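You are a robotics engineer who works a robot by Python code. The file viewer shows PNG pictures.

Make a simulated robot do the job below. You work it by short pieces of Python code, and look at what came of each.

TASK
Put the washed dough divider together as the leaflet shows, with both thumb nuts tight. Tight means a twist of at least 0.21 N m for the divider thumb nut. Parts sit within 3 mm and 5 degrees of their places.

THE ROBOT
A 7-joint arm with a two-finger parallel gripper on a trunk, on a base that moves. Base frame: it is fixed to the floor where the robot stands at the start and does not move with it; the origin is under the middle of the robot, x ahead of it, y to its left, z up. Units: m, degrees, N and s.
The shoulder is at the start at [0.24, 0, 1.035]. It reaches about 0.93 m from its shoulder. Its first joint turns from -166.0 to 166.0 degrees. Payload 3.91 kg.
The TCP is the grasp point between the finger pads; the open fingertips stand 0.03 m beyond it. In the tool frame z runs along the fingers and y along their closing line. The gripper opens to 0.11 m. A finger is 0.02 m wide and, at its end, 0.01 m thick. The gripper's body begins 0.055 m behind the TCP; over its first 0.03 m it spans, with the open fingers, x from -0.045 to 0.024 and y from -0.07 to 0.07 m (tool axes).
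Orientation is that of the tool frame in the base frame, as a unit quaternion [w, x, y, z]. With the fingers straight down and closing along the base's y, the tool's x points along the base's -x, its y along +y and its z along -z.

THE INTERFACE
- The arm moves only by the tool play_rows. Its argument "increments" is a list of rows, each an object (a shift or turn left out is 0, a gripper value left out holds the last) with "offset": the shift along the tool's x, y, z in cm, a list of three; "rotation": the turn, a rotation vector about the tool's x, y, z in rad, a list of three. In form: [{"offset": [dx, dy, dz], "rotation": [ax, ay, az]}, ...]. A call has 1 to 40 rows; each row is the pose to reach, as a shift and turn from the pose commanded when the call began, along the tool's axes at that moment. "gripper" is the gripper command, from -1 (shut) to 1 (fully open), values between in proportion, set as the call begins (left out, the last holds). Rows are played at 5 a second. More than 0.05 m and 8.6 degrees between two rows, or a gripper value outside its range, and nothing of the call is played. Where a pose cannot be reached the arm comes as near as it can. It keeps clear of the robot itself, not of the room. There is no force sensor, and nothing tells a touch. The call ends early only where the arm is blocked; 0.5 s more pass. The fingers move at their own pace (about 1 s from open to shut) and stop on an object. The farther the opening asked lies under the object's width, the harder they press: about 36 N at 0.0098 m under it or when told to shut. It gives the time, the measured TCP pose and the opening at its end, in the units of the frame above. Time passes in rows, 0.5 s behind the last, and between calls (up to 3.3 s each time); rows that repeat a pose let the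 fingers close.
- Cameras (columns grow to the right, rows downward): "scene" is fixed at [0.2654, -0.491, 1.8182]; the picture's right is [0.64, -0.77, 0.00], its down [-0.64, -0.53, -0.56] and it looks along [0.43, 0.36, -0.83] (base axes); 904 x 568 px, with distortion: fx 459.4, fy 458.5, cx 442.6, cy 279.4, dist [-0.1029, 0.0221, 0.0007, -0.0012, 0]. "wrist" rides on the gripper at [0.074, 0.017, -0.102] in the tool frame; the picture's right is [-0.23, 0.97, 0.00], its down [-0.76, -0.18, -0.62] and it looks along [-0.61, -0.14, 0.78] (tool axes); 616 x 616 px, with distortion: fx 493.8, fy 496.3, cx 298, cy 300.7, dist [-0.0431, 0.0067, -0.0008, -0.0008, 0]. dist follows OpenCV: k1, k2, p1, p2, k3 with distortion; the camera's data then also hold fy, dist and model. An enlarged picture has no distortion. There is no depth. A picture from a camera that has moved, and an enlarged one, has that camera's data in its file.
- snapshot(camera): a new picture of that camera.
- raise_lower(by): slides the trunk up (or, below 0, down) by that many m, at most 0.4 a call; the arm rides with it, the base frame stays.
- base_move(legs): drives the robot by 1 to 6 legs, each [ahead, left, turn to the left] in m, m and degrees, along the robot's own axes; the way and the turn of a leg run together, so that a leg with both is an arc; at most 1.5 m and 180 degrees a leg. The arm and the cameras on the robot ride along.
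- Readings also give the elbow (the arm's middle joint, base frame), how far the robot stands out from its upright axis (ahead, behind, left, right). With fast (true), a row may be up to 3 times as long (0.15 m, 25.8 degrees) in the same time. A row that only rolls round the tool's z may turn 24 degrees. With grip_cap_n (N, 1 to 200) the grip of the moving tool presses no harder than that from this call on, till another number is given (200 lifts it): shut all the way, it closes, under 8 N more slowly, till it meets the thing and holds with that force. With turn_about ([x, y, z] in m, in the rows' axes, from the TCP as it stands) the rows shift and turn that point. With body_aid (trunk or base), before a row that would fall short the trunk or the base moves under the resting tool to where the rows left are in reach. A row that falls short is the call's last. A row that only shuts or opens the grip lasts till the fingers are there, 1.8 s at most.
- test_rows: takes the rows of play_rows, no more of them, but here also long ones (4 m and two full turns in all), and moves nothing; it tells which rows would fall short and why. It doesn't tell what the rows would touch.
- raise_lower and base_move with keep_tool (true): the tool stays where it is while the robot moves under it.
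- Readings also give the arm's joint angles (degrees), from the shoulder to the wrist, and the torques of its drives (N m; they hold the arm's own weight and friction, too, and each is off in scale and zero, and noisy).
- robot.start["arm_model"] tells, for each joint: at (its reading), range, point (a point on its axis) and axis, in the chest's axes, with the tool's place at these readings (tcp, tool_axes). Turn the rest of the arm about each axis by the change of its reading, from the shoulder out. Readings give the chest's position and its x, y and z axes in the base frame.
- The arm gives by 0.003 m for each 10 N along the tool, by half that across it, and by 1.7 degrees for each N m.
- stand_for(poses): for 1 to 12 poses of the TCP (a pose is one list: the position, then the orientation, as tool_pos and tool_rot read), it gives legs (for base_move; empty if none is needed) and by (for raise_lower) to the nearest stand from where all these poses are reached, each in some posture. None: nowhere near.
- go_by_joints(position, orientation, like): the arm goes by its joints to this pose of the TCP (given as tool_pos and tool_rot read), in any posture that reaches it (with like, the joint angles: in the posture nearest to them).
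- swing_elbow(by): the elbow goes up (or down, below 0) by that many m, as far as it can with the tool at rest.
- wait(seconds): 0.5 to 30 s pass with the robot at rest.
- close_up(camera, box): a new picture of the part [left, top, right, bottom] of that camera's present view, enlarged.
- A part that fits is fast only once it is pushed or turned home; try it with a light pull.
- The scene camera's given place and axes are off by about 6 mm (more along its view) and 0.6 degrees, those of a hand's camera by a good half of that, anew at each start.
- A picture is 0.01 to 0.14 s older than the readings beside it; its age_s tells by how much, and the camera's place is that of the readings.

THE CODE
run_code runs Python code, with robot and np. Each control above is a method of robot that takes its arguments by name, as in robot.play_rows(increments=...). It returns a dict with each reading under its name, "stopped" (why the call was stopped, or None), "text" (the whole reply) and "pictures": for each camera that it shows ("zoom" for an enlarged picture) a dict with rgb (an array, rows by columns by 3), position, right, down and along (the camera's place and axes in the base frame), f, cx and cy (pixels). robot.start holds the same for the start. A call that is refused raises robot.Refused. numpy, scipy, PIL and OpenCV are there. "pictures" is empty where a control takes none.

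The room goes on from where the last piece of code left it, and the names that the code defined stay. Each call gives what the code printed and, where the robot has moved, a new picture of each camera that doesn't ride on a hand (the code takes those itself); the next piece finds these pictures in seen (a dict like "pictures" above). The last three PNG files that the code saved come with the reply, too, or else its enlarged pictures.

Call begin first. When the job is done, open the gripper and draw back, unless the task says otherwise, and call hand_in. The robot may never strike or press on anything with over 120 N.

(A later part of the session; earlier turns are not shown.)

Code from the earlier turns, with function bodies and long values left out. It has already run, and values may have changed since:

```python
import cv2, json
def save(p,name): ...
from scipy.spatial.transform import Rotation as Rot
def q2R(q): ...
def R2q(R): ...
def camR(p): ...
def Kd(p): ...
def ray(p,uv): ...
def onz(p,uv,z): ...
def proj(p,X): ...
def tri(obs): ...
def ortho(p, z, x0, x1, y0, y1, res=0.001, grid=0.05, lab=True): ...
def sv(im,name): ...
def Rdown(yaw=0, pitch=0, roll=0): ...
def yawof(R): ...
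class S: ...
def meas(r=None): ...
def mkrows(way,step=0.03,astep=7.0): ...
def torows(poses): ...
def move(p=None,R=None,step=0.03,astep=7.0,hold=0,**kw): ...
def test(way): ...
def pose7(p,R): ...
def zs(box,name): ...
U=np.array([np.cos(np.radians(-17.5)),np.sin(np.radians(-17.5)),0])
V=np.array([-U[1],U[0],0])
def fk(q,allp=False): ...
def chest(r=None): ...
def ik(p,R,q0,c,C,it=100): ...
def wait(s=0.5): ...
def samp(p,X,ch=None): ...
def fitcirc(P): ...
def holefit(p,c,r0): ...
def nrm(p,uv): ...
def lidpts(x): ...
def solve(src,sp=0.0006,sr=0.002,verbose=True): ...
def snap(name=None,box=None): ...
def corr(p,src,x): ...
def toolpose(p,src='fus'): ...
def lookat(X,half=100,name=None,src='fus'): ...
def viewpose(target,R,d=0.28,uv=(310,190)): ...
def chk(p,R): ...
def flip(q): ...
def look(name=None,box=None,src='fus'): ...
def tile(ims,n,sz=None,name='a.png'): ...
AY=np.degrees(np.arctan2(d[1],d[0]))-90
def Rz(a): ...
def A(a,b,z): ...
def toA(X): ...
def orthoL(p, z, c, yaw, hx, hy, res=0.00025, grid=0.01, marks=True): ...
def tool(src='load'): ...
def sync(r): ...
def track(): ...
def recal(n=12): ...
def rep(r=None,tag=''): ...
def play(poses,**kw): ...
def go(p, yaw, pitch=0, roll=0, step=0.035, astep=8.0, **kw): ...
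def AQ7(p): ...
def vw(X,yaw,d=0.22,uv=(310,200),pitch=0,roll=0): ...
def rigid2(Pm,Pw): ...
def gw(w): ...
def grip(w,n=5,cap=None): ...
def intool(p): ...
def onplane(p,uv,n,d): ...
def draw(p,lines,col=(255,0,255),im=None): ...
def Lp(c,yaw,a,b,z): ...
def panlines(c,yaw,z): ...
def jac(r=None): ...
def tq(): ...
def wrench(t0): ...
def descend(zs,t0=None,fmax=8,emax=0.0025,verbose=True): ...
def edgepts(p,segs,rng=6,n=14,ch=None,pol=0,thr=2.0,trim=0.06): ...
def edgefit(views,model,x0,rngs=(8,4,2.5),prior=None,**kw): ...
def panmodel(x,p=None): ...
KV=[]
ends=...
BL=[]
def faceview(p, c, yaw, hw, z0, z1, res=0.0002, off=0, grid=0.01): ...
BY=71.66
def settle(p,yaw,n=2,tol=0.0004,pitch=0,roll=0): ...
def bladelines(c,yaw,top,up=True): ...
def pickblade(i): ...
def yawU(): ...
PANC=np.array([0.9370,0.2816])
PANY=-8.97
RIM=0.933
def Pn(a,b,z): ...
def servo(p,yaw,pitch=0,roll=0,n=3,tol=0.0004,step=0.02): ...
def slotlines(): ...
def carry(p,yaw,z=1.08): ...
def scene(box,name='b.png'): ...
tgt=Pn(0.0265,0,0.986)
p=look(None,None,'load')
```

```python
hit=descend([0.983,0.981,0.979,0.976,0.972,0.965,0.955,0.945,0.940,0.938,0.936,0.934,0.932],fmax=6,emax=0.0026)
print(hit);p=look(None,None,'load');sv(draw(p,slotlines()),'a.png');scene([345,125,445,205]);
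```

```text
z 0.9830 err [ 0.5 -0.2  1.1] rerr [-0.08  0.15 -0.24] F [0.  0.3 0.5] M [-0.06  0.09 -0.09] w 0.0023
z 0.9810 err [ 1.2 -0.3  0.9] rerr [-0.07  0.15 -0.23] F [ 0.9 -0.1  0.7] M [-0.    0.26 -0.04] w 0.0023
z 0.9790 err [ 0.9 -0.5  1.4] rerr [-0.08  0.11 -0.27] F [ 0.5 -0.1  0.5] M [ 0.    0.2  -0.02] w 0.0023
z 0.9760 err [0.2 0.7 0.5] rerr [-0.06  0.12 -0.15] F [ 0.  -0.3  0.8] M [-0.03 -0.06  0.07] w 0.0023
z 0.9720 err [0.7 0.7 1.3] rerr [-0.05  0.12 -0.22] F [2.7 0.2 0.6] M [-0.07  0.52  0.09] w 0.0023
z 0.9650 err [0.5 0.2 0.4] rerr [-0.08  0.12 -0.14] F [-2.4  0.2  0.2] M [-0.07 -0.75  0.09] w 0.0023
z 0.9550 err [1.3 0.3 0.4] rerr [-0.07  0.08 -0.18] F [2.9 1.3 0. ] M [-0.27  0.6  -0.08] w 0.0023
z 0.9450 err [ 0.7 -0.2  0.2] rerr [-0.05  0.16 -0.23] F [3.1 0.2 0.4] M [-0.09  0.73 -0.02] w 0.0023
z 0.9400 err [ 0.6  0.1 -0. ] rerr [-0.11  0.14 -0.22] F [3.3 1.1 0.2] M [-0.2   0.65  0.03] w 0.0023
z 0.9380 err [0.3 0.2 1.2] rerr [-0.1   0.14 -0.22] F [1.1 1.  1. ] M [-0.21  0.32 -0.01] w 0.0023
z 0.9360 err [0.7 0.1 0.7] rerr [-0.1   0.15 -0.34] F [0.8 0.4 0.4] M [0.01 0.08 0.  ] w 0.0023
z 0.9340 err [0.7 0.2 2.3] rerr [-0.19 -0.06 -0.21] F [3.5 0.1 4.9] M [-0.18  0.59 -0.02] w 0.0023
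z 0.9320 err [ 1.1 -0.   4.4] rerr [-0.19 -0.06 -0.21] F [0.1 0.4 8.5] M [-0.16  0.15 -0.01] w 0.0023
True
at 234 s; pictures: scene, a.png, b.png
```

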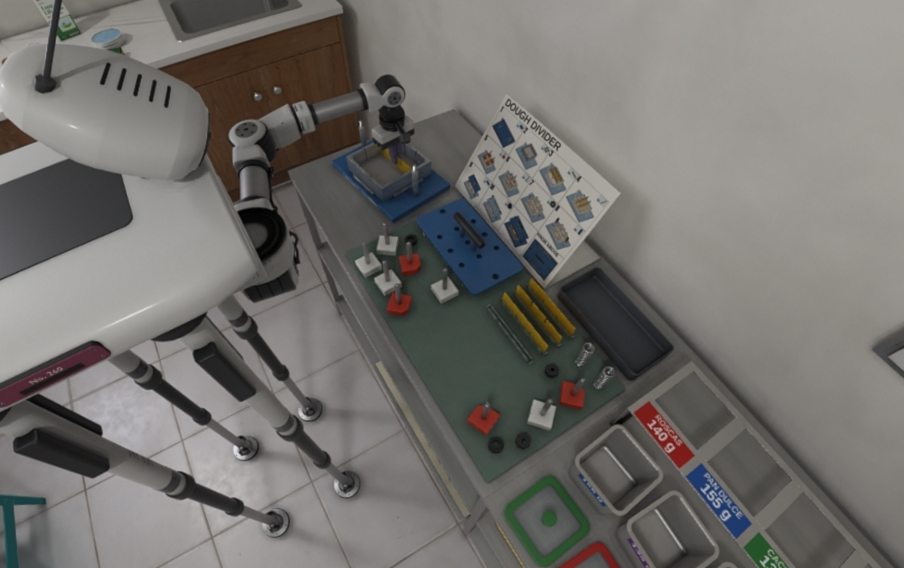

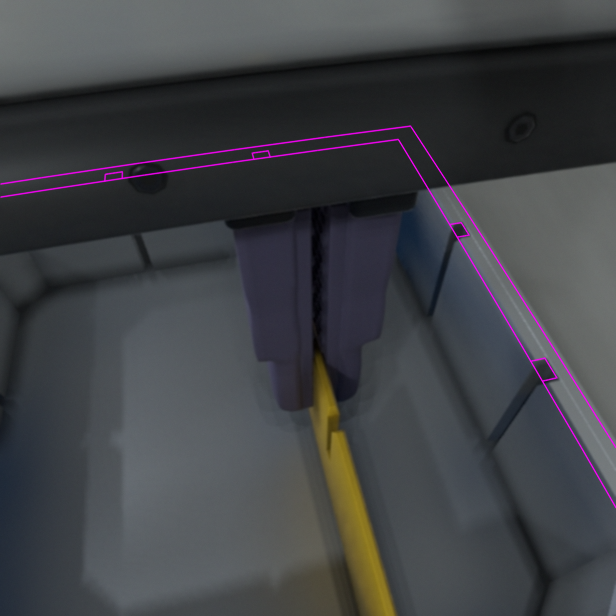

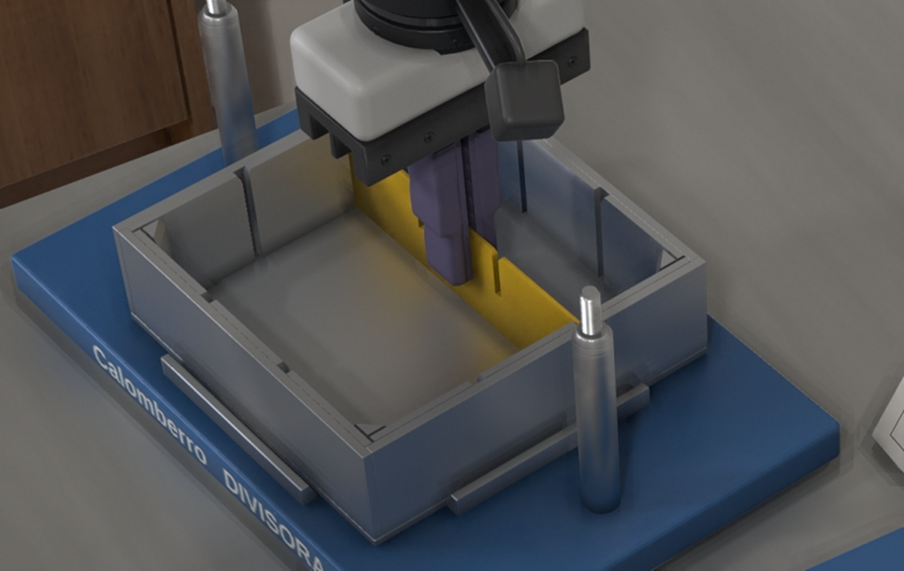

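```python
move(S.p+[0,0,0.003]);grip(0.022,6);move(S.p+[0,0,0.06],step=0.015)
go([S.p[0],S.p[1],1.08],PANY+90)
p=look();
sv(np.vstack([faceview(KV[1],b,BY,0.095,0.875,0.92,0.00015,off=0.0015) for b in BL[2:]]+[faceview(KV[3],b,BY,0.095,0.875,0.92,0.00015,off=0.0015) for b in BL[2:]]),'b.png')
save(p,'c.png')
Tg=pickblade(2)
```

```text
t=245 [ 0.8122 -0.3221  0.9573] err [-0.9  1.2  0.3] rerr [0.08 0.28 0.18] yaw 71.8 w 0.0245 q [-15, 102, 94, 88, 78, 86, 18] 
recal n 12 [-0.04  0.14 -0.11] [0.02 0.04 0.  ]
 t=247 [ 0.8135 -0.3226  0.917 ] err [ 0.4  0.7 -0. ] rerr [0.11 0.28 0.22] yaw 71.9 w 0.0245 q [-14, 99, 97, 88, 80, 83, 18] 
0.0019
 t=249 [ 0.8129 -0.3232  0.9171] err [-0.2  0.1  0.1] rerr [-0.13  0.08 -0.07] yaw 71.6 w 0.0019 q [-14, 99, 97, 89, 81, 83, 18] 
F [-2.5531  2.1908 -2.0399]
 t=252 [ 0.8131 -0.3229  1.0167] err [-0.1  0.5 -0.3] rerr [-0.12  0.1  -0.07] yaw 71.6 w 0.0019 q [-15, 106, 90, 86, 74, 91, 20]
at 252 s; pictures: scene, b.png, c.png, a.png
```

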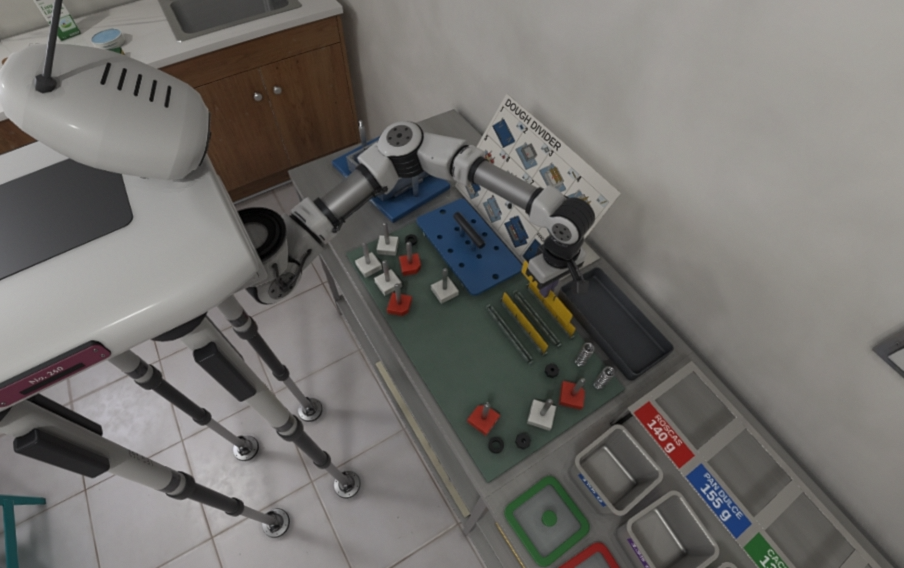

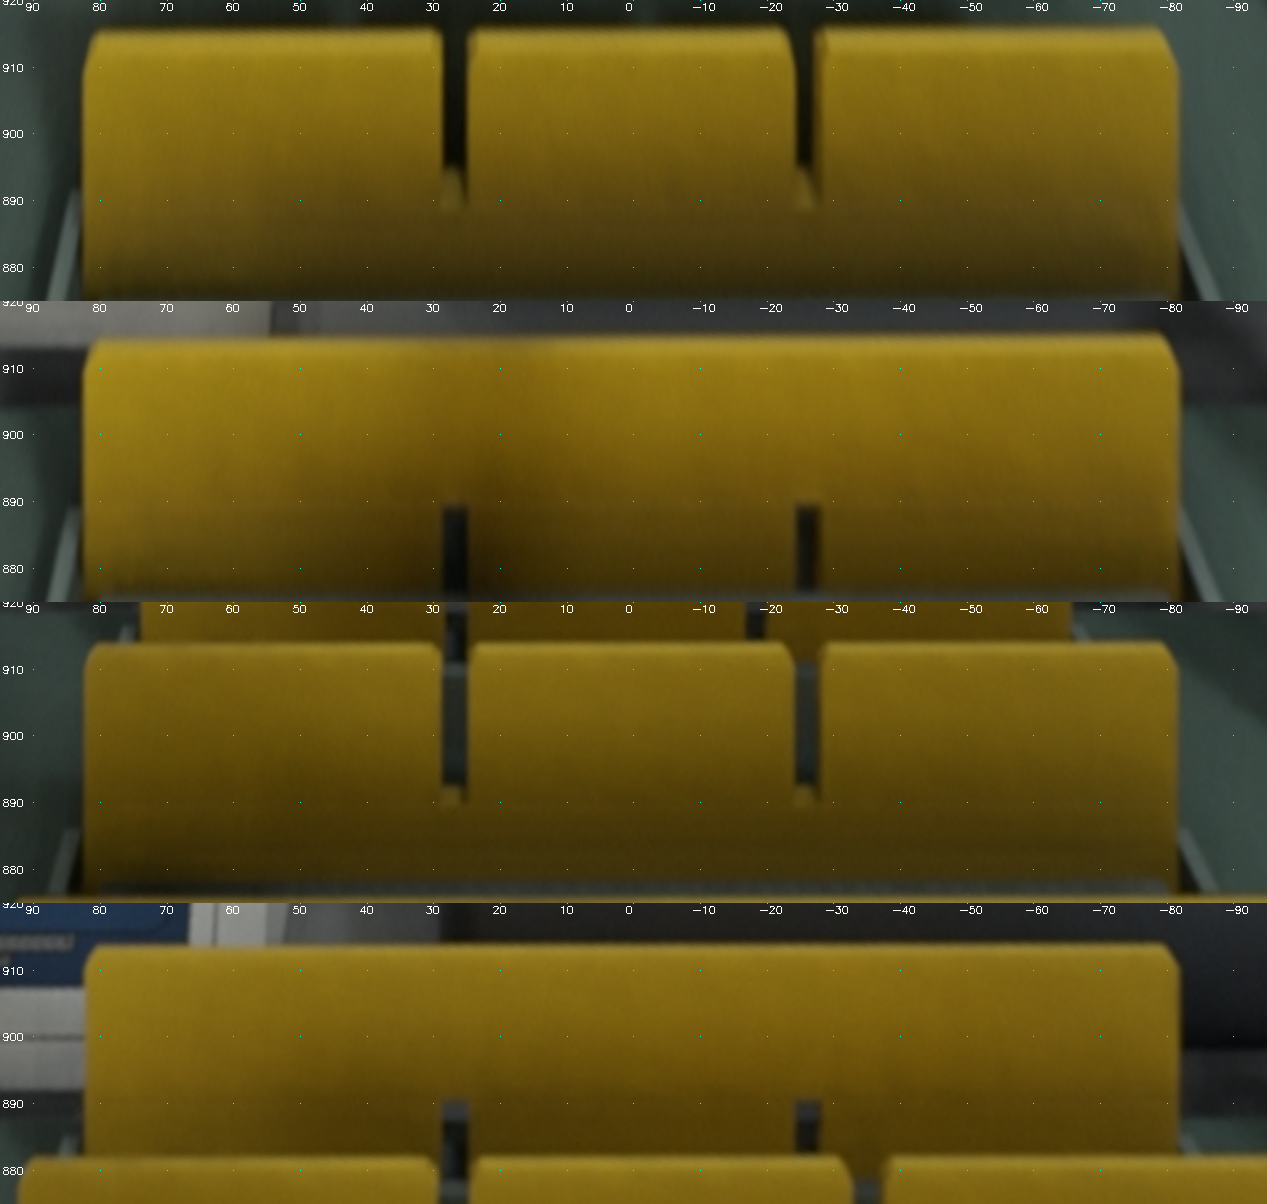

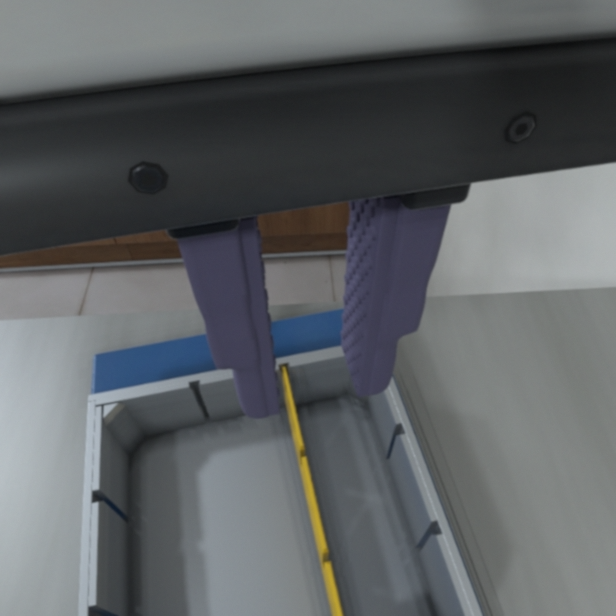

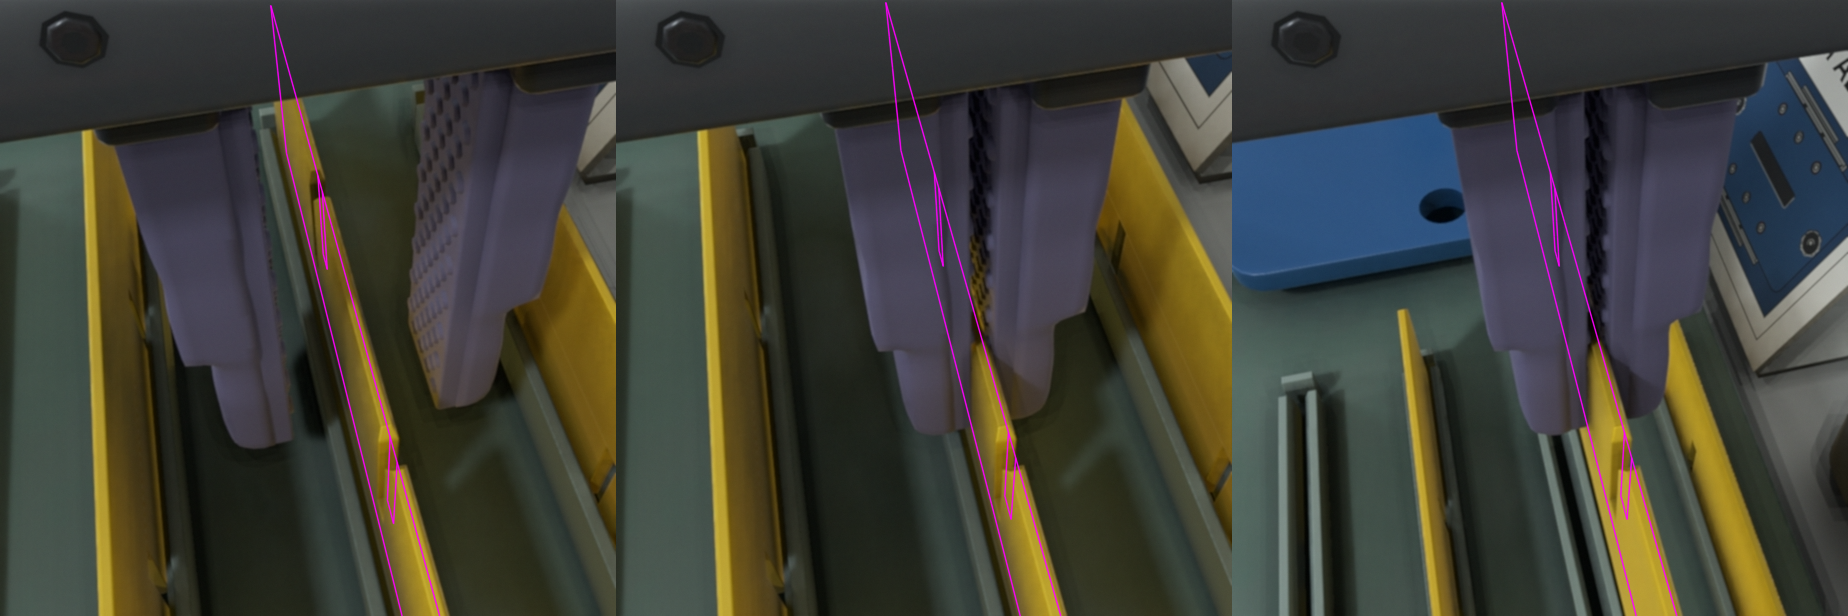

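```python
ZS=[0.983,0.981,0.979,0.976,0.972,0.965,0.960,0.957,0.954,0.950,0.945,0.939,0.936,0.934,0.932]
tgt=Pn(-0.0265,0,0.986)
carry(tgt,PANY+90);servo(tgt,PANY+90);rep()
p=look(None,None,'load')
hit=descend(ZS,fmax=5,emax=0.0026)
print(hit);p2=look(None,None,'load');tile([draw(p,slotlines()),p2],2);scene([345,125,445,205]);
```

```text
servo 2 err [ 0.4 -0.   0.8] [-0.21 -0.07 -0.06]
 t=262 [0.9112 0.2857 0.9868] err [-0.1  0.4  0.8] rerr [-0.17 -0.11 -0.23] yaw 81.0 w 0.0019 q [-88, 96, 83, 97, 83, 96, 73] 
z 0.9830 err [0.3 0.1 0.8] rerr [-0.18 -0.11 -0.16] F [ 2.2 -0.2  0.8] M [ 0.08  0.53 -0.05] w 0.0019
z 0.9810 err [0.1 0.3 1.2] rerr [-0.14 -0.13 -0.24] F [1.2 0.1 1.3] M [ 0.01  0.36 -0.09] w 0.0019
z 0.9790 err [ 0.2 -0.3  1.1] rerr [-0.15 -0.06 -0.22] F [1.6 0.4 1.3] M [-0.02  0.41 -0.01] w 0.0019
z 0.9760 err [0.2 0.3 1. ] rerr [-0.11 -0.08 -0.21] F [1.7 0.4 1.9] M [-0.06  0.51 -0.  ] w 0.0019
z 0.9720 err [0.1 0.1 0.8] rerr [-0.12 -0.04 -0.22] F [2.9 0.2 0.5] M [-0.11  0.69  0.03] w 0.0019
z 0.9650 err [0.  0.5 1. ] rerr [-0.23 -0.05 -0.22] F [3.5 0.9 1.1] M [-0.17  0.86 -0.05] w 0.0019
z 0.9600 err [ 0.2 -0.2  0.9] rerr [-0.18 -0.14 -0.25] F [2.6 0.4 1.4] M [-0.11  0.6  -0.  ] w 0.0019
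z 0.9570 err [0.2 0.2 0.3] rerr [-0.13 -0.05 -0.23] F [3.8 0.8 0.7] M [-0.16  0.81 -0.02] w 0.0019
z 0.9540 err [-0.5  0.8  0.6] rerr [-0.13 -0.   -0.16] F [3.9 1.1 0.9] M [-0.25  0.92 -0.  ] w 0.0019
z 0.9500 err [-0.3  0.3  0.8] rerr [-0.16 -0.01 -0.19] F [3.7 0.7 1. ] M [-0.15  0.91  0.06] w 0.0019
z 0.9450 err [-0.2  0.2  0.3] rerr [-0.14 -0.04 -0.26] F [3.9 0.9 0.3] M [-0.19  0.89 -0.05] w 0.0019
z 0.9390 err [-0.5  0.6  0.6] rerr [-0.18 -0.09 -0.24] F [ 2.2 -0.3 -0.9] M [0.11 0.39 0.05] w 0.0019
z 0.9360 err [ 0.2 -0.1  1.3] rerr [-0.14 -0.12 -0.19] F [ 2.  -0.3  2.2] M [0.27 0.47 0.04] w 0.0019
z 0.9340 err [ 0.6 -0.   3.3] rerr [-0.12 -0.19 -0.32] F [1.5 0.6 7.7] M [-0.12  0.54  0.03] w 0.0019
True
at 270 s; pictures: scene, a.png, b.png
```

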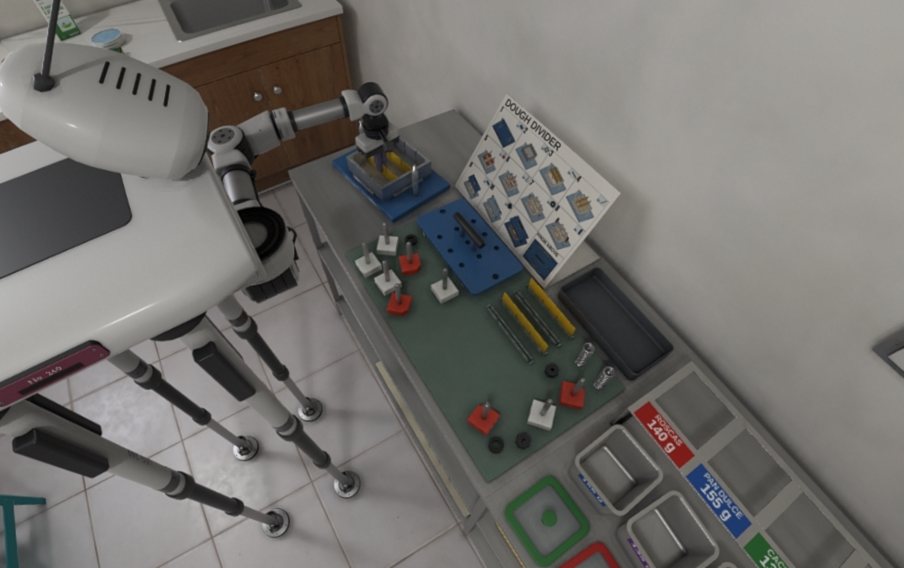

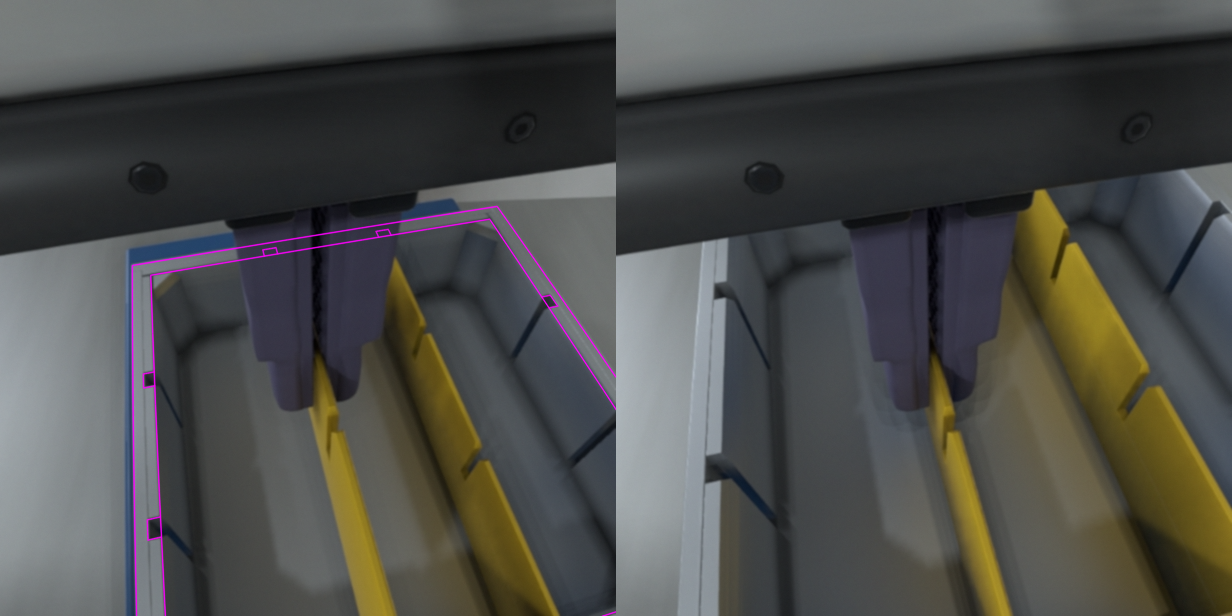

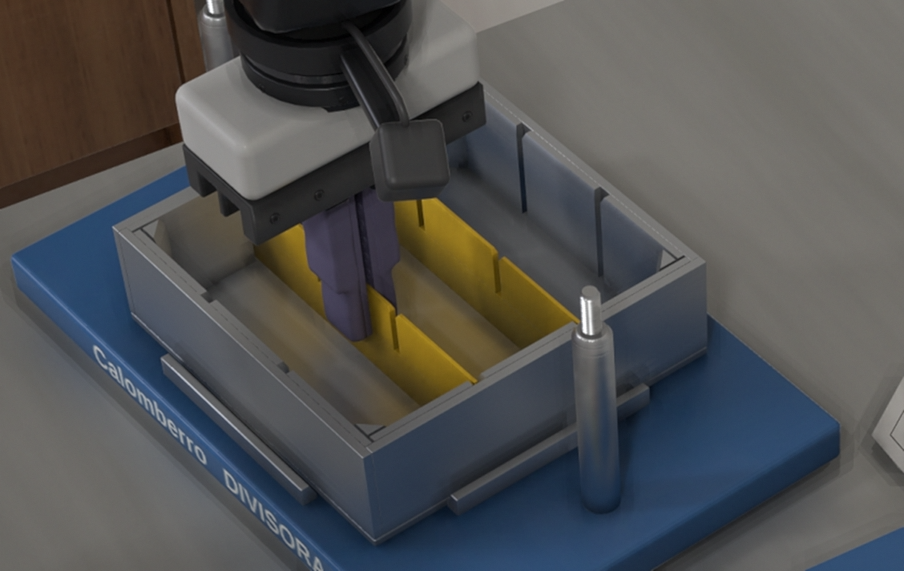

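```python
move(S.p+[0,0,0.002]);grip(0.022,6);move(S.p+[0,0,0.06],step=0.015)
def pancheck(yaws=(90,180),name='b.png'):
    go([S.p[0],S.p[1],max(S.p[2],1.08)],yawU());grip(0.11,5);V_=[]
    for y in yaws:
        vw(A(0,0,0.92),AY+y,0.33,(310,190));V_.append(look(None,[110,0,510,400]))
    x,e=edgefit(V_,panmodel,[*PANC,RIM,PANY,0.0868],rngs=(5,3,2.5));print('pan',x,e,'moved',np.round((x[:2]-PANC)*1000,2),round(x[3]-PANY,2))
    sv(np.hstack([orthoL(z,0.931,PANC,PANY,0.095,0.095,0.0003,0.02) for z in V_]),name);return x,V_
x,V_=pancheck()
go([0.85,0.05,1.1],100)
Tg=pickblade(1)
```

```text
pan [ 0.9373  0.2816  0.9328 -8.9384  0.0871] (112, 0.49) moved [ 0.3  -0.03] 0.03
 t=291 [ 0.7742 -0.3097  0.9567] err [-1.   0.7 -0.3] rerr [-0.05 -0.14  0.26] yaw 71.9 w 0.0241 q [-17, 102, 93, 97, 79, 86, 12] 
recal n 12 [-0.03  0.07 -0.12] [ 0.01 -0.02  0.02]
 t=292 [ 0.7745 -0.3107  0.9179] err [-0.6 -0.2  0.9] rerr [-0.09 -0.14  0.26] yaw 71.9 w 0.0241 q [-17, 99, 96, 97, 82, 83, 11] 
0.0023
 t=294 [ 0.7746 -0.3104  0.9179] err [-0.6  0.   0.9] rerr [-0.05 -0.23 -0.05] yaw 71.6 w 0.0023 q [-17, 99, 96, 97, 82, 83, 12] 
F [-1.6744  3.4276 -0.9258]
 t=298 [ 0.7744 -0.31    1.0178] err [-0.7  0.4  0.8] rerr [-0.1  -0.21 -0.1 ] yaw 71.6 w 0.0023 q [-17, 106, 88, 94, 74, 90, 14]
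at 298 s; pictures: scene, b.png, a.png
```

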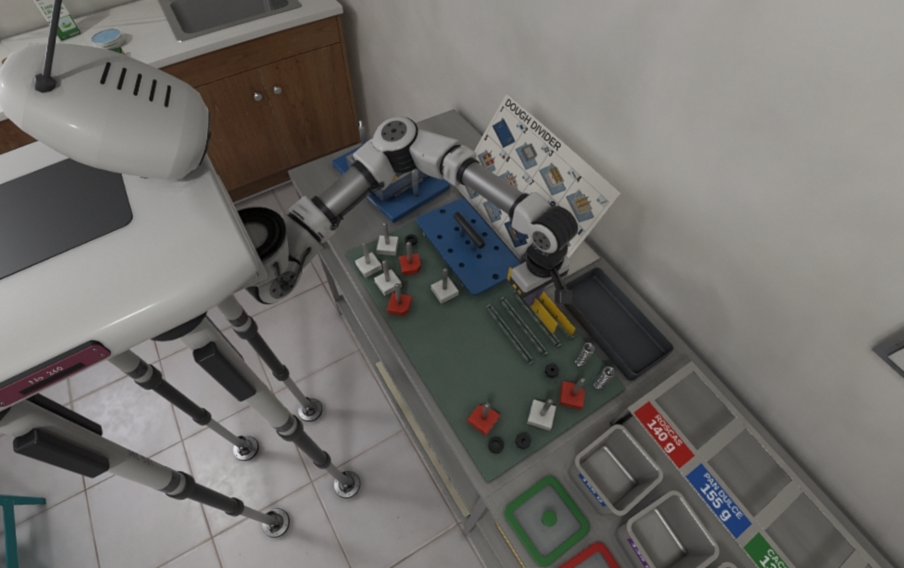

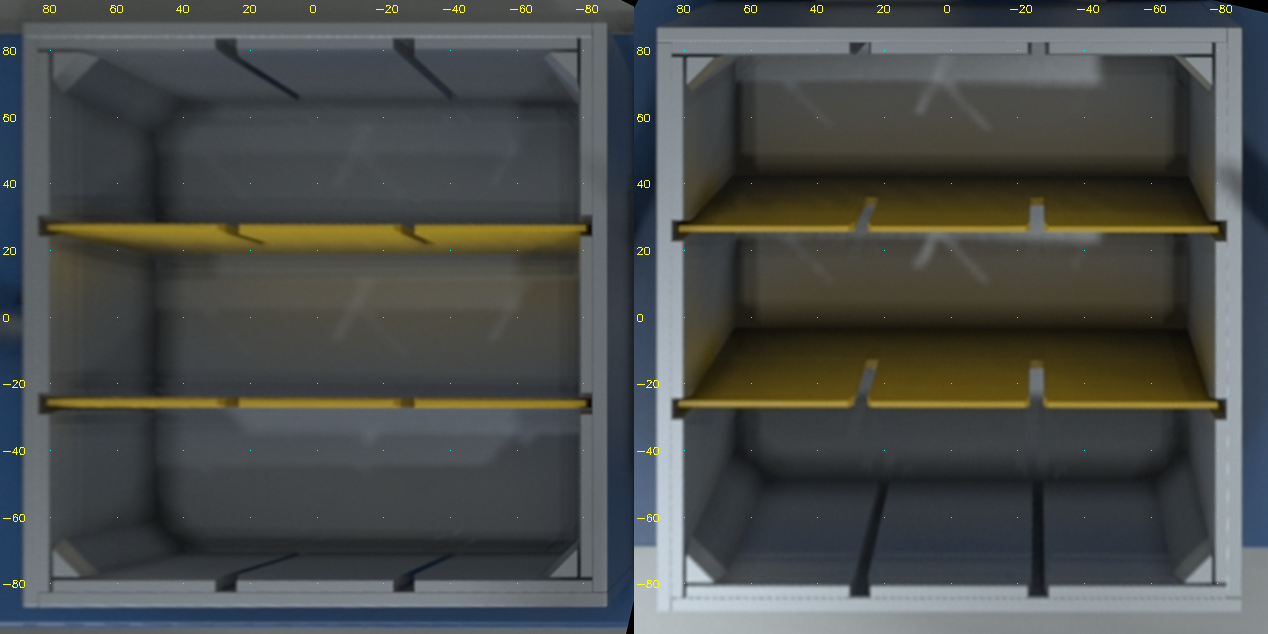

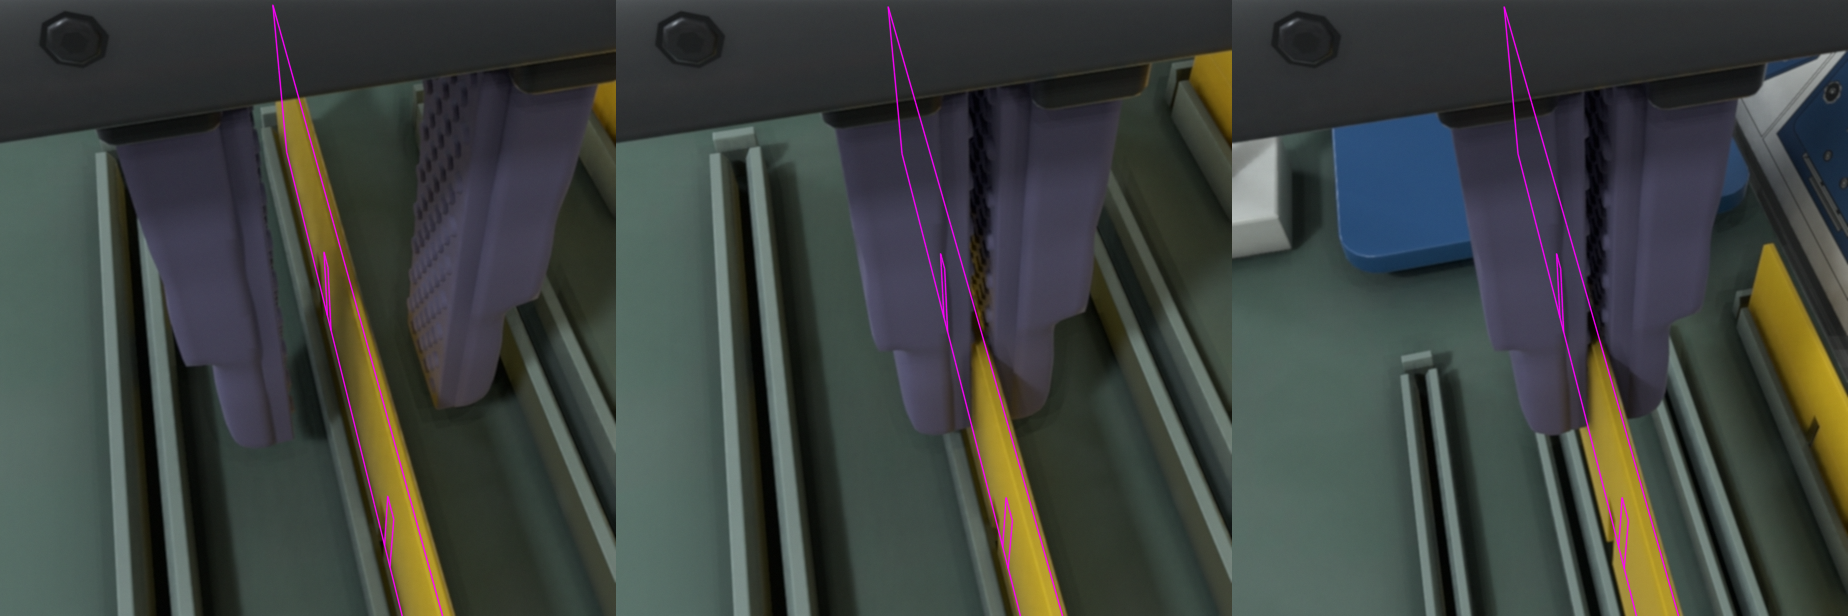

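```python
PANC=np.array([0.9371,0.2816])
tgt=Pn(0,0.0265,0.987)
carry(tgt,PANY+180);servo(tgt,PANY+180);rep()
p=look(None,None,'load')
hit=descend(ZS,fmax=5,emax=0.0028)
print(hit);p2=look(None,None,'load');tile([draw(p,slotlines()),p2],2);scene([345,125,445,205]);
```

```text
servo 2 err [-1.   0.6  0.1] [0.13 0.05 0.06]
 t=308 [0.9402 0.3083 0.9871] err [-0.4  0.   0.1] rerr [-0.09 -0.02 -0.01] yaw 171.1 w 0.0023 q [-85, 102, 90, 88, 78, 90, -12] 
z 0.9830 err [ 0.3 -0.4  0.9] rerr [-0.05 -0.08 -0.04] F [1.9 0.2 1.3] M [ 0.02  0.54 -0.02] w 0.0023
z 0.9810 err [0.5 0.2 1.3] rerr [-0.05 -0.08 -0.03] F [-1.4 -0.2  0.8] M [ 0.08 -0.46  0.06] w 0.0023
z 0.9790 err [ 0.3 -0.5  0.7] rerr [-0.09 -0.05 -0.06] F [ 2.6 -0.   1.1] M [ 0.03  0.56 -0.06] w 0.0023
z 0.9760 err [ 0.3 -0.5  0.8] rerr [-0.09  0.01  0.01] F [ 0.8 -0.3  1.2] M [-0.05  0.3   0.02] w 0.0023
z 0.9720 err [ 0.6 -0.2  0.5] rerr [-0.02  0.02 -0.01] F [ 1.3 -0.1  1. ] M [-0.06  0.27  0.03] w 0.0023
z 0.9650 err [0.4 0.  1.2] rerr [-0.11 -0.11 -0.03] F [ 2.1 -1.8  0.6] M [ 0.08 -0.14  0.04] w 0.0023
z 0.9600 err [ 0.8 -0.7  1.1] rerr [-0.12  0.02 -0.04] F [1.  0.3 0.9] M [-0.13  0.21  0.01] w 0.0023
z 0.9570 err [ 0.6 -0.5  0.6] rerr [-0.08 -0.05 -0.02] F [3.  0.9 1.4] M [-0.2   0.77 -0.03] w 0.0023
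z 0.9540 err [0.8 0.4 1.6] rerr [-0.09 -0.09  0.03] F [ 1.  -1.6  1.4] M [ 0.09 -0.14  0.05] w 0.0023
z 0.9500 err [0.5 0.2 2. ] rerr [-0.14 -0.07  0.  ] F [ 1.5 -1.7  0.8] M [ 0.01 -0.23  0.05] w 0.0023
z 0.9450 err [1.1 0.  1.6] rerr [-0.08 -0.02 -0.03] F [3.6 0.3 1.1] M [-0.19  0.71  0.03] w 0.0023
z 0.9390 err [0.5 0.1 0.2] rerr [-0.07 -0.01 -0.  ] F [5.6 0.3 0.4] M [-0.25  1.11 -0.02] w 0.0023
z 0.9360 err [ 0.9 -0.2  1.8] rerr [-0.1  -0.11  0.06] F [-1.2 -0.2  2.4] M [-0.01 -0.32  0.04] w 0.0023
z 0.9340 err [ 0.7 -0.   2.6] rerr [-0.02 -0.06  0.02] F [ 6.5 -1.1  6.9] M [0.07 1.16 0.09] w 0.0023
True
at 316 s; pictures: scene, a.png, b.png
```

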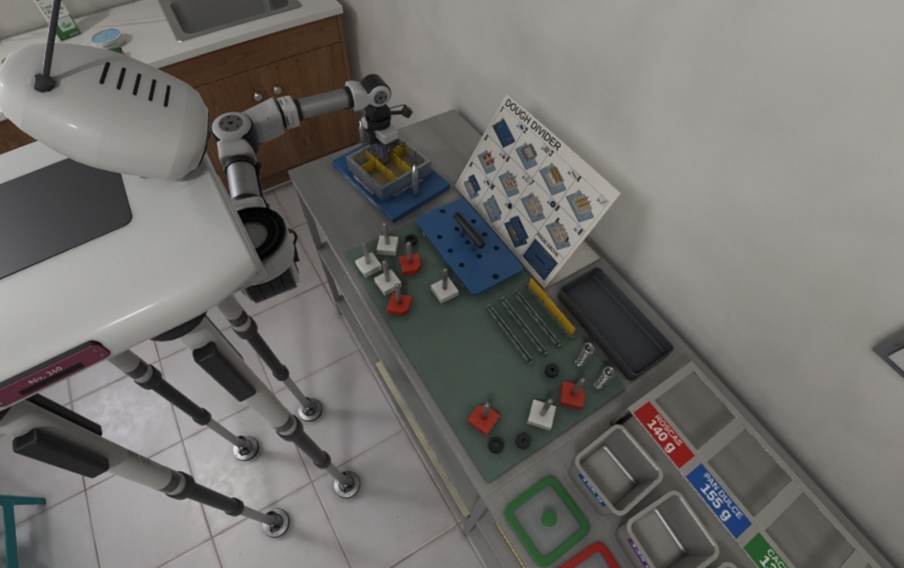

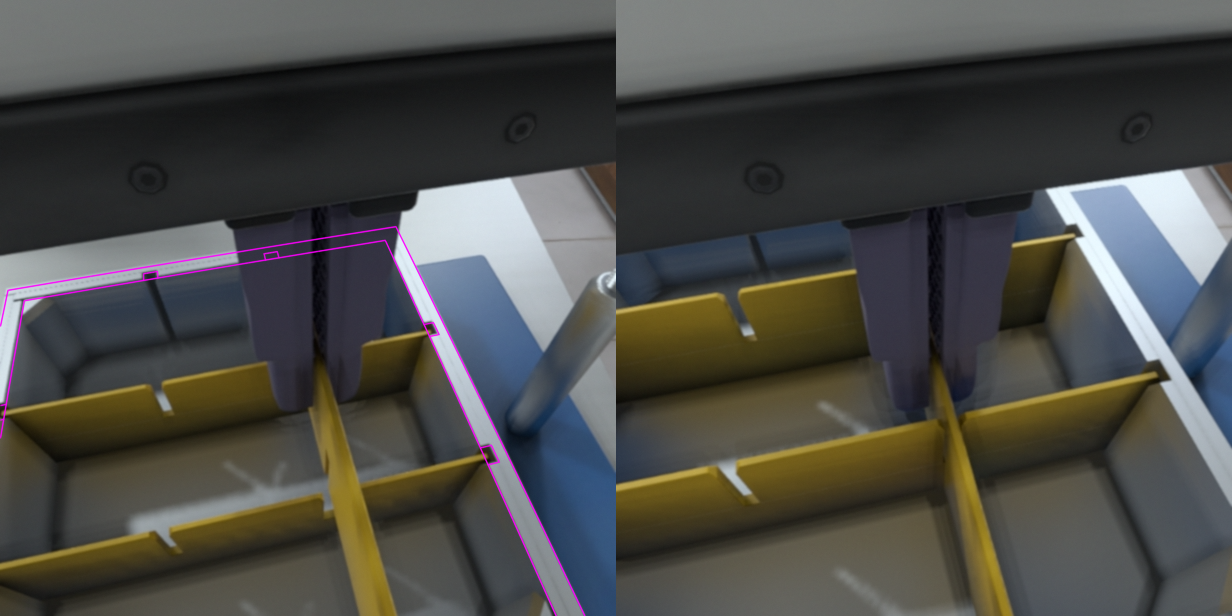

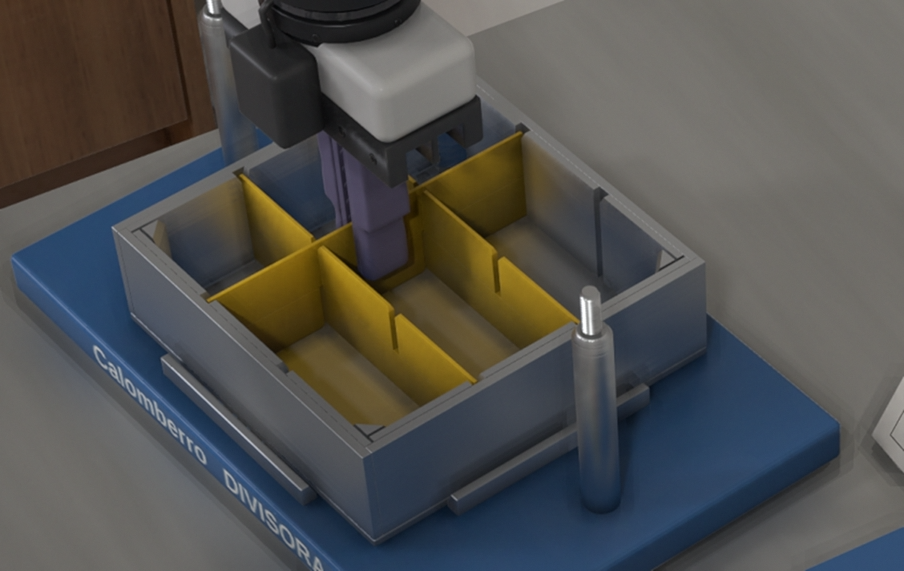

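```python
move(S.p+[0,0,0.002]);grip(0.022,6);move(S.p+[0,0,0.06],step=0.015)
go([S.p[0],S.p[1],1.08],yawU());go([0.85,0.0,1.08],100)
Tg=pickblade(3)
```

```text
t=328 [ 0.8503 -0.3357  0.9582] err [-0.8  0.1  1.2] rerr [ 0.22 -0.1   0.16] yaw 71.8 w 0.0243 q [-12, 100, 94, 79, 80, 89, 24] 
recal n 12 [-0.05  0.07 -0.02] [ 0.03 -0.01  0.01]
 t=330 [ 0.8507 -0.3359  0.9177] err [-0.5 -0.1  0.7] rerr [ 0.17 -0.11  0.17] yaw 71.8 w 0.0243 q [-12, 97, 96, 79, 82, 86, 24] 
0.0023
 t=332 [ 0.8507 -0.3359  0.9177] err [-0.5 -0.1  0.7] rerr [ 0.17 -0.11  0.17] yaw 71.8 w 0.0023 q [-12, 97, 96, 79, 82, 86, 24] 
F [-0.651  -0.0355 -0.6964]
 t=335 [ 0.8509 -0.3356  1.017 ] err [-0.3  0.2  0. ] rerr [ 0.2  -0.14  0.14] yaw 71.8 w 0.0023 q [-11, 104, 90, 76, 76, 93, 26]
at 335 s; pictures: scene, a.png
```

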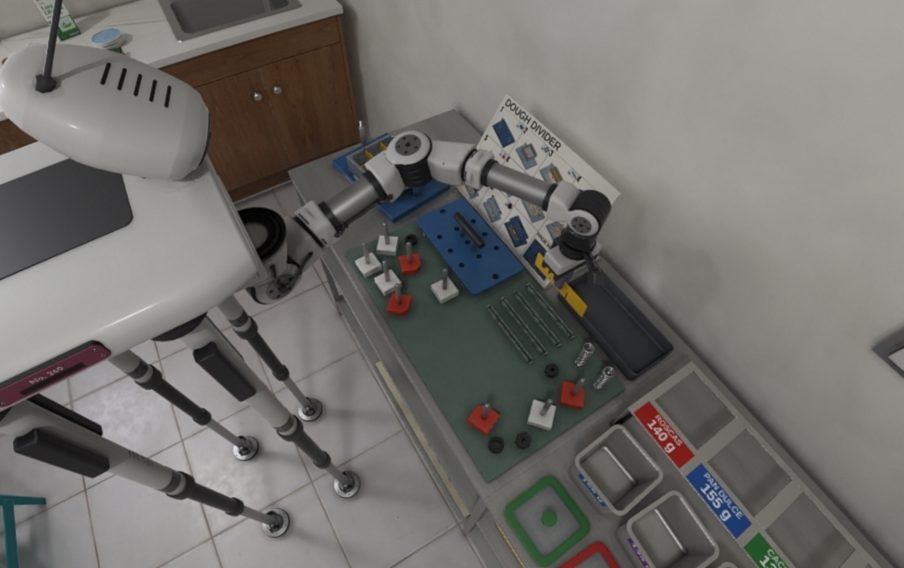

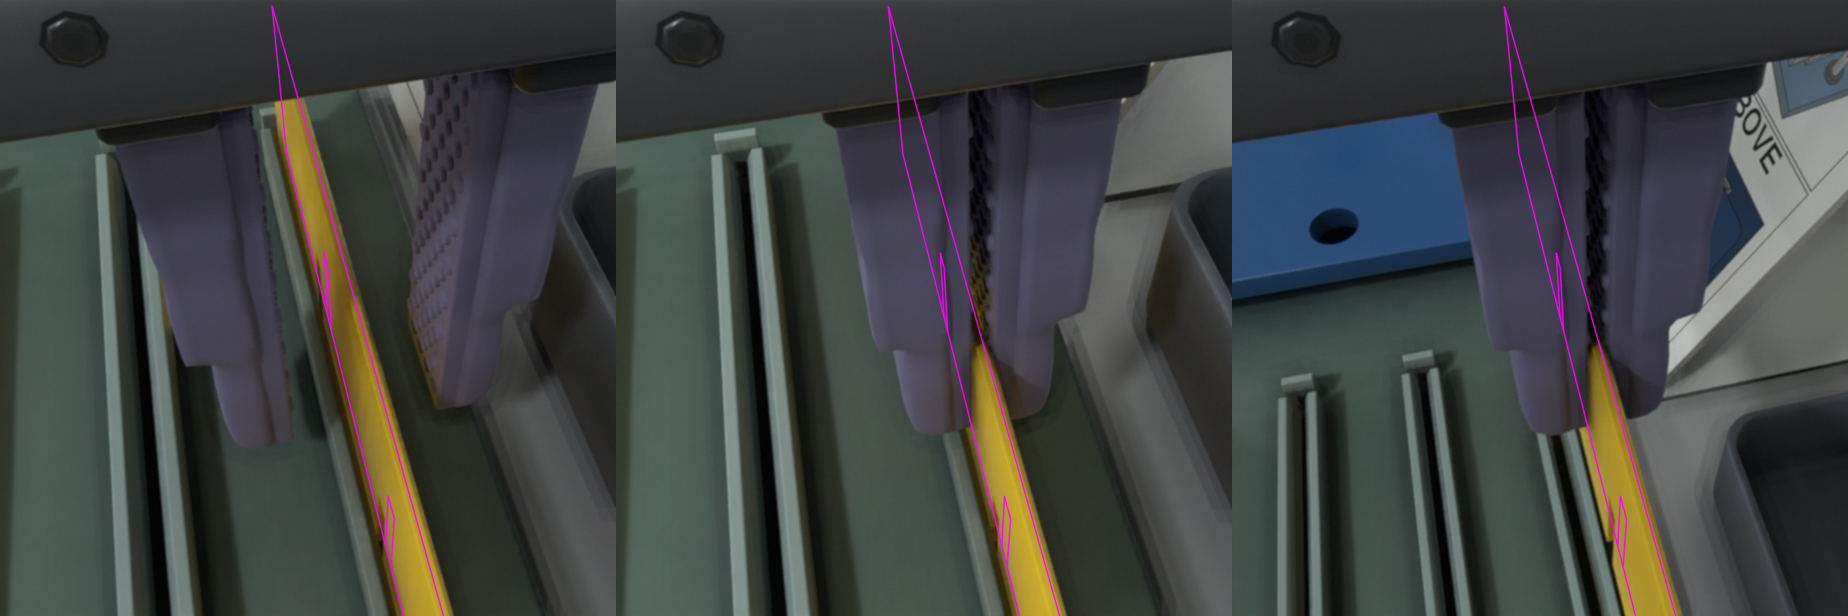

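```python
go([0.79,-0.28,1.08],BY)
tgt=Pn(0,-0.0265,0.987)
carry(tgt,PANY+180);servo(tgt,PANY+180);rep()
p=look(None,None,'load')
hit=descend(ZS,fmax=5,emax=0.0028)
print(hit);p2=look(None,None,'load');tile([draw(p,slotlines()),p2],2);scene([345,125,445,205]);
```

```text
servo 2 err [-0.1 -0.3  0.5] [ 0.22 -0.35  0.11]
 t=345 [0.9328 0.2551 0.9875] err [-0.2  0.1  0.5] rerr [-0.12 -0.34  0.06] yaw 171.1 w 0.0023 q [-84, 103, 90, 95, 77, 89, -20] 
z 0.9830 err [0.2 0.1 0.5] rerr [-0.13 -0.34  0.1 ] F [1.  0.5 0.6] M [-0.09  0.26 -0.02] w 0.0023
z 0.9810 err [ 0.  -0.1  0.6] rerr [-0.14 -0.33  0.06] F [1.  0.9 2.6] M [-0.23  0.31  0.  ] w 0.0023
z 0.9790 err [0.4 0.2 0.7] rerr [-0.14 -0.34  0.12] F [0.6 1.  1.5] M [-0.21  0.23  0.01] w 0.0023
z 0.9760 err [ 0.9 -0.4  0. ] rerr [-0.16 -0.33  0.05] F [2.  0.5 1.2] M [-0.07  0.45  0.02] w 0.0023
z 0.9720 err [ 0.8 -0.6  0.3] rerr [-0.17 -0.33  0.07] F [3.  1.1 1.3] M [-0.23  0.7   0.01] w 0.0023
z 0.9650 err [0.5 0.1 0.6] rerr [-0.13 -0.25  0.07] F [2.7 0.2 0.3] M [-0.07  0.62  0.07] w 0.0023
z 0.9600 err [0.5 0.2 0. ] rerr [-0.16 -0.31  0.05] F [2.7 0.4 1.3] M [-0.1   0.69  0.  ] w 0.0023
z 0.9570 err [1.  0.9 0.9] rerr [-0.13 -0.34  0.11] F [2.1 1.  1.7] M [-0.24  0.5   0.  ] w 0.0023
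z 0.9540 err [0.7 0.5 0.3] rerr [-0.14 -0.33  0.09] F [1.1 1.2 1.1] M [-0.23  0.3   0.03] w 0.0023
z 0.9500 err [ 0.7  0.  -0.1] rerr [-0.16 -0.33  0.06] F [3.  1.6 0.7] M [-0.33  0.71 -0.03] w 0.0023
z 0.9450 err [0.1 0.3 0.3] rerr [-0.11 -0.24  0.13] F [4.  2.  0.2] M [-0.41  0.85 -0.01] w 0.0023
z 0.9390 err [0.9 0.5 0.9] rerr [-0.17 -0.36  0.1 ] F [1.6 1.5 1. ] M [-0.35  0.43  0.  ] w 0.0023
z 0.9360 err [1.1 0.8 2.3] rerr [-0.01  0.12  0.01] F [2.9 1.5 3.4] M [-0.28  0.53  0.07] w 0.0023
z 0.9340 err [1.3 0.1 4.3] rerr [-0.    0.12  0.02] F [-0.9  1.4  8. ] M [-0.29 -0.03  0.07] w 0.0023
True
at 353 s; pictures: scene, a.png, b.png
```

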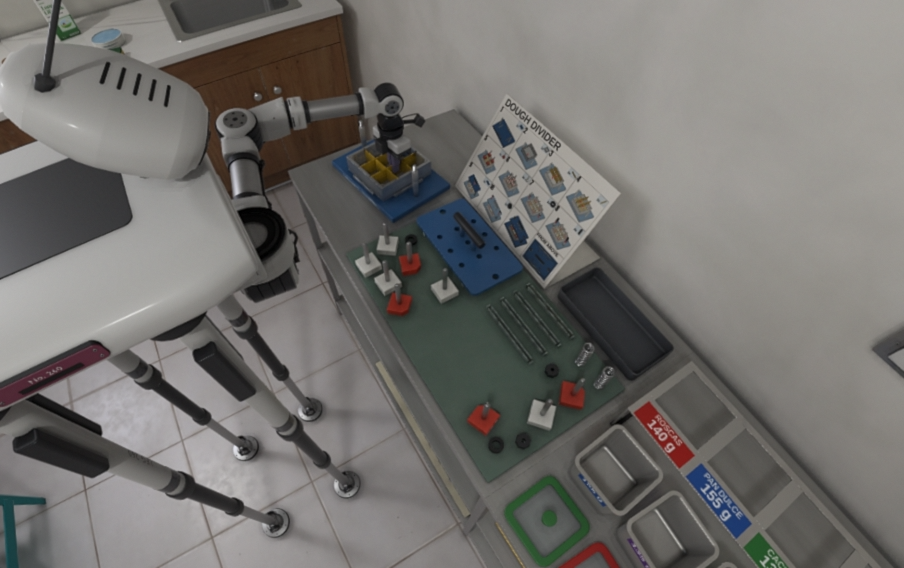

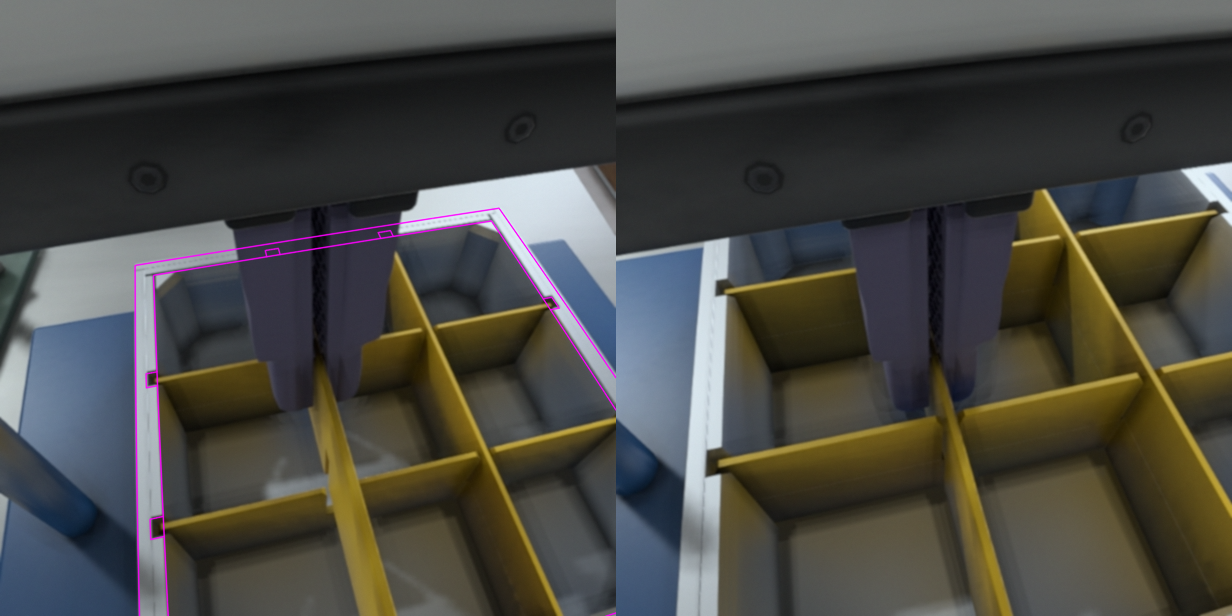

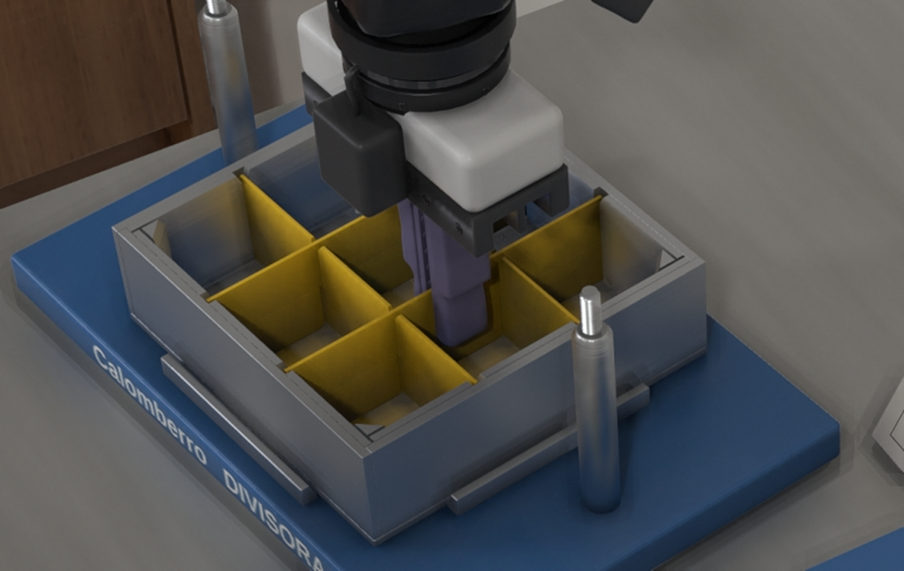

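```python
move(S.p+[0,0,0.003]);grip(0.022,6);move(S.p+[0,0,0.06],step=0.015)
x,GV=pancheck((180,90))
Cc=np.array([0.70,0.02,0.89]);LV=[]
for y in (160,75):
    R=Rdown(y);print(chk(viewpose(Cc,R,0.36,(310,190)),R))
    vw(Cc,y,0.36,(310,190));rep();LV.append(look(None,[110,0,510,400]))
tile(LV,2)
```

```text
pan [ 0.9368  0.2817  0.933  -8.9332  0.0871] (112, 0.27) moved [-0.28  0.08] 0.04
(array([-67., 110.,  66., 121.,  60.,  99., -58.]), np.float64(0.0))
 t=367 [ 0.7681 -0.0167  1.1125] err [-0.3 -0.2 -0. ] rerr [ 0.12 -0.04 -0.3 ] yaw 159.7 w 0.11 q [-69, 113, 67, 121, 58, 96, -56] 
(array([-63., 109.,  57., 133.,  53.,  98.,   9.]), np.float64(0.0))
 t=370 [ 0.6695 -0.0496  1.1126] err [-0.1  1.7  0. ] rerr [ 0.07 -0.25  0.07] yaw 75.1 w 0.11 q [-60, 106, 56, 134, 55, 102, 6]
at 370 s; pictures: scene, b.png, a.png
```

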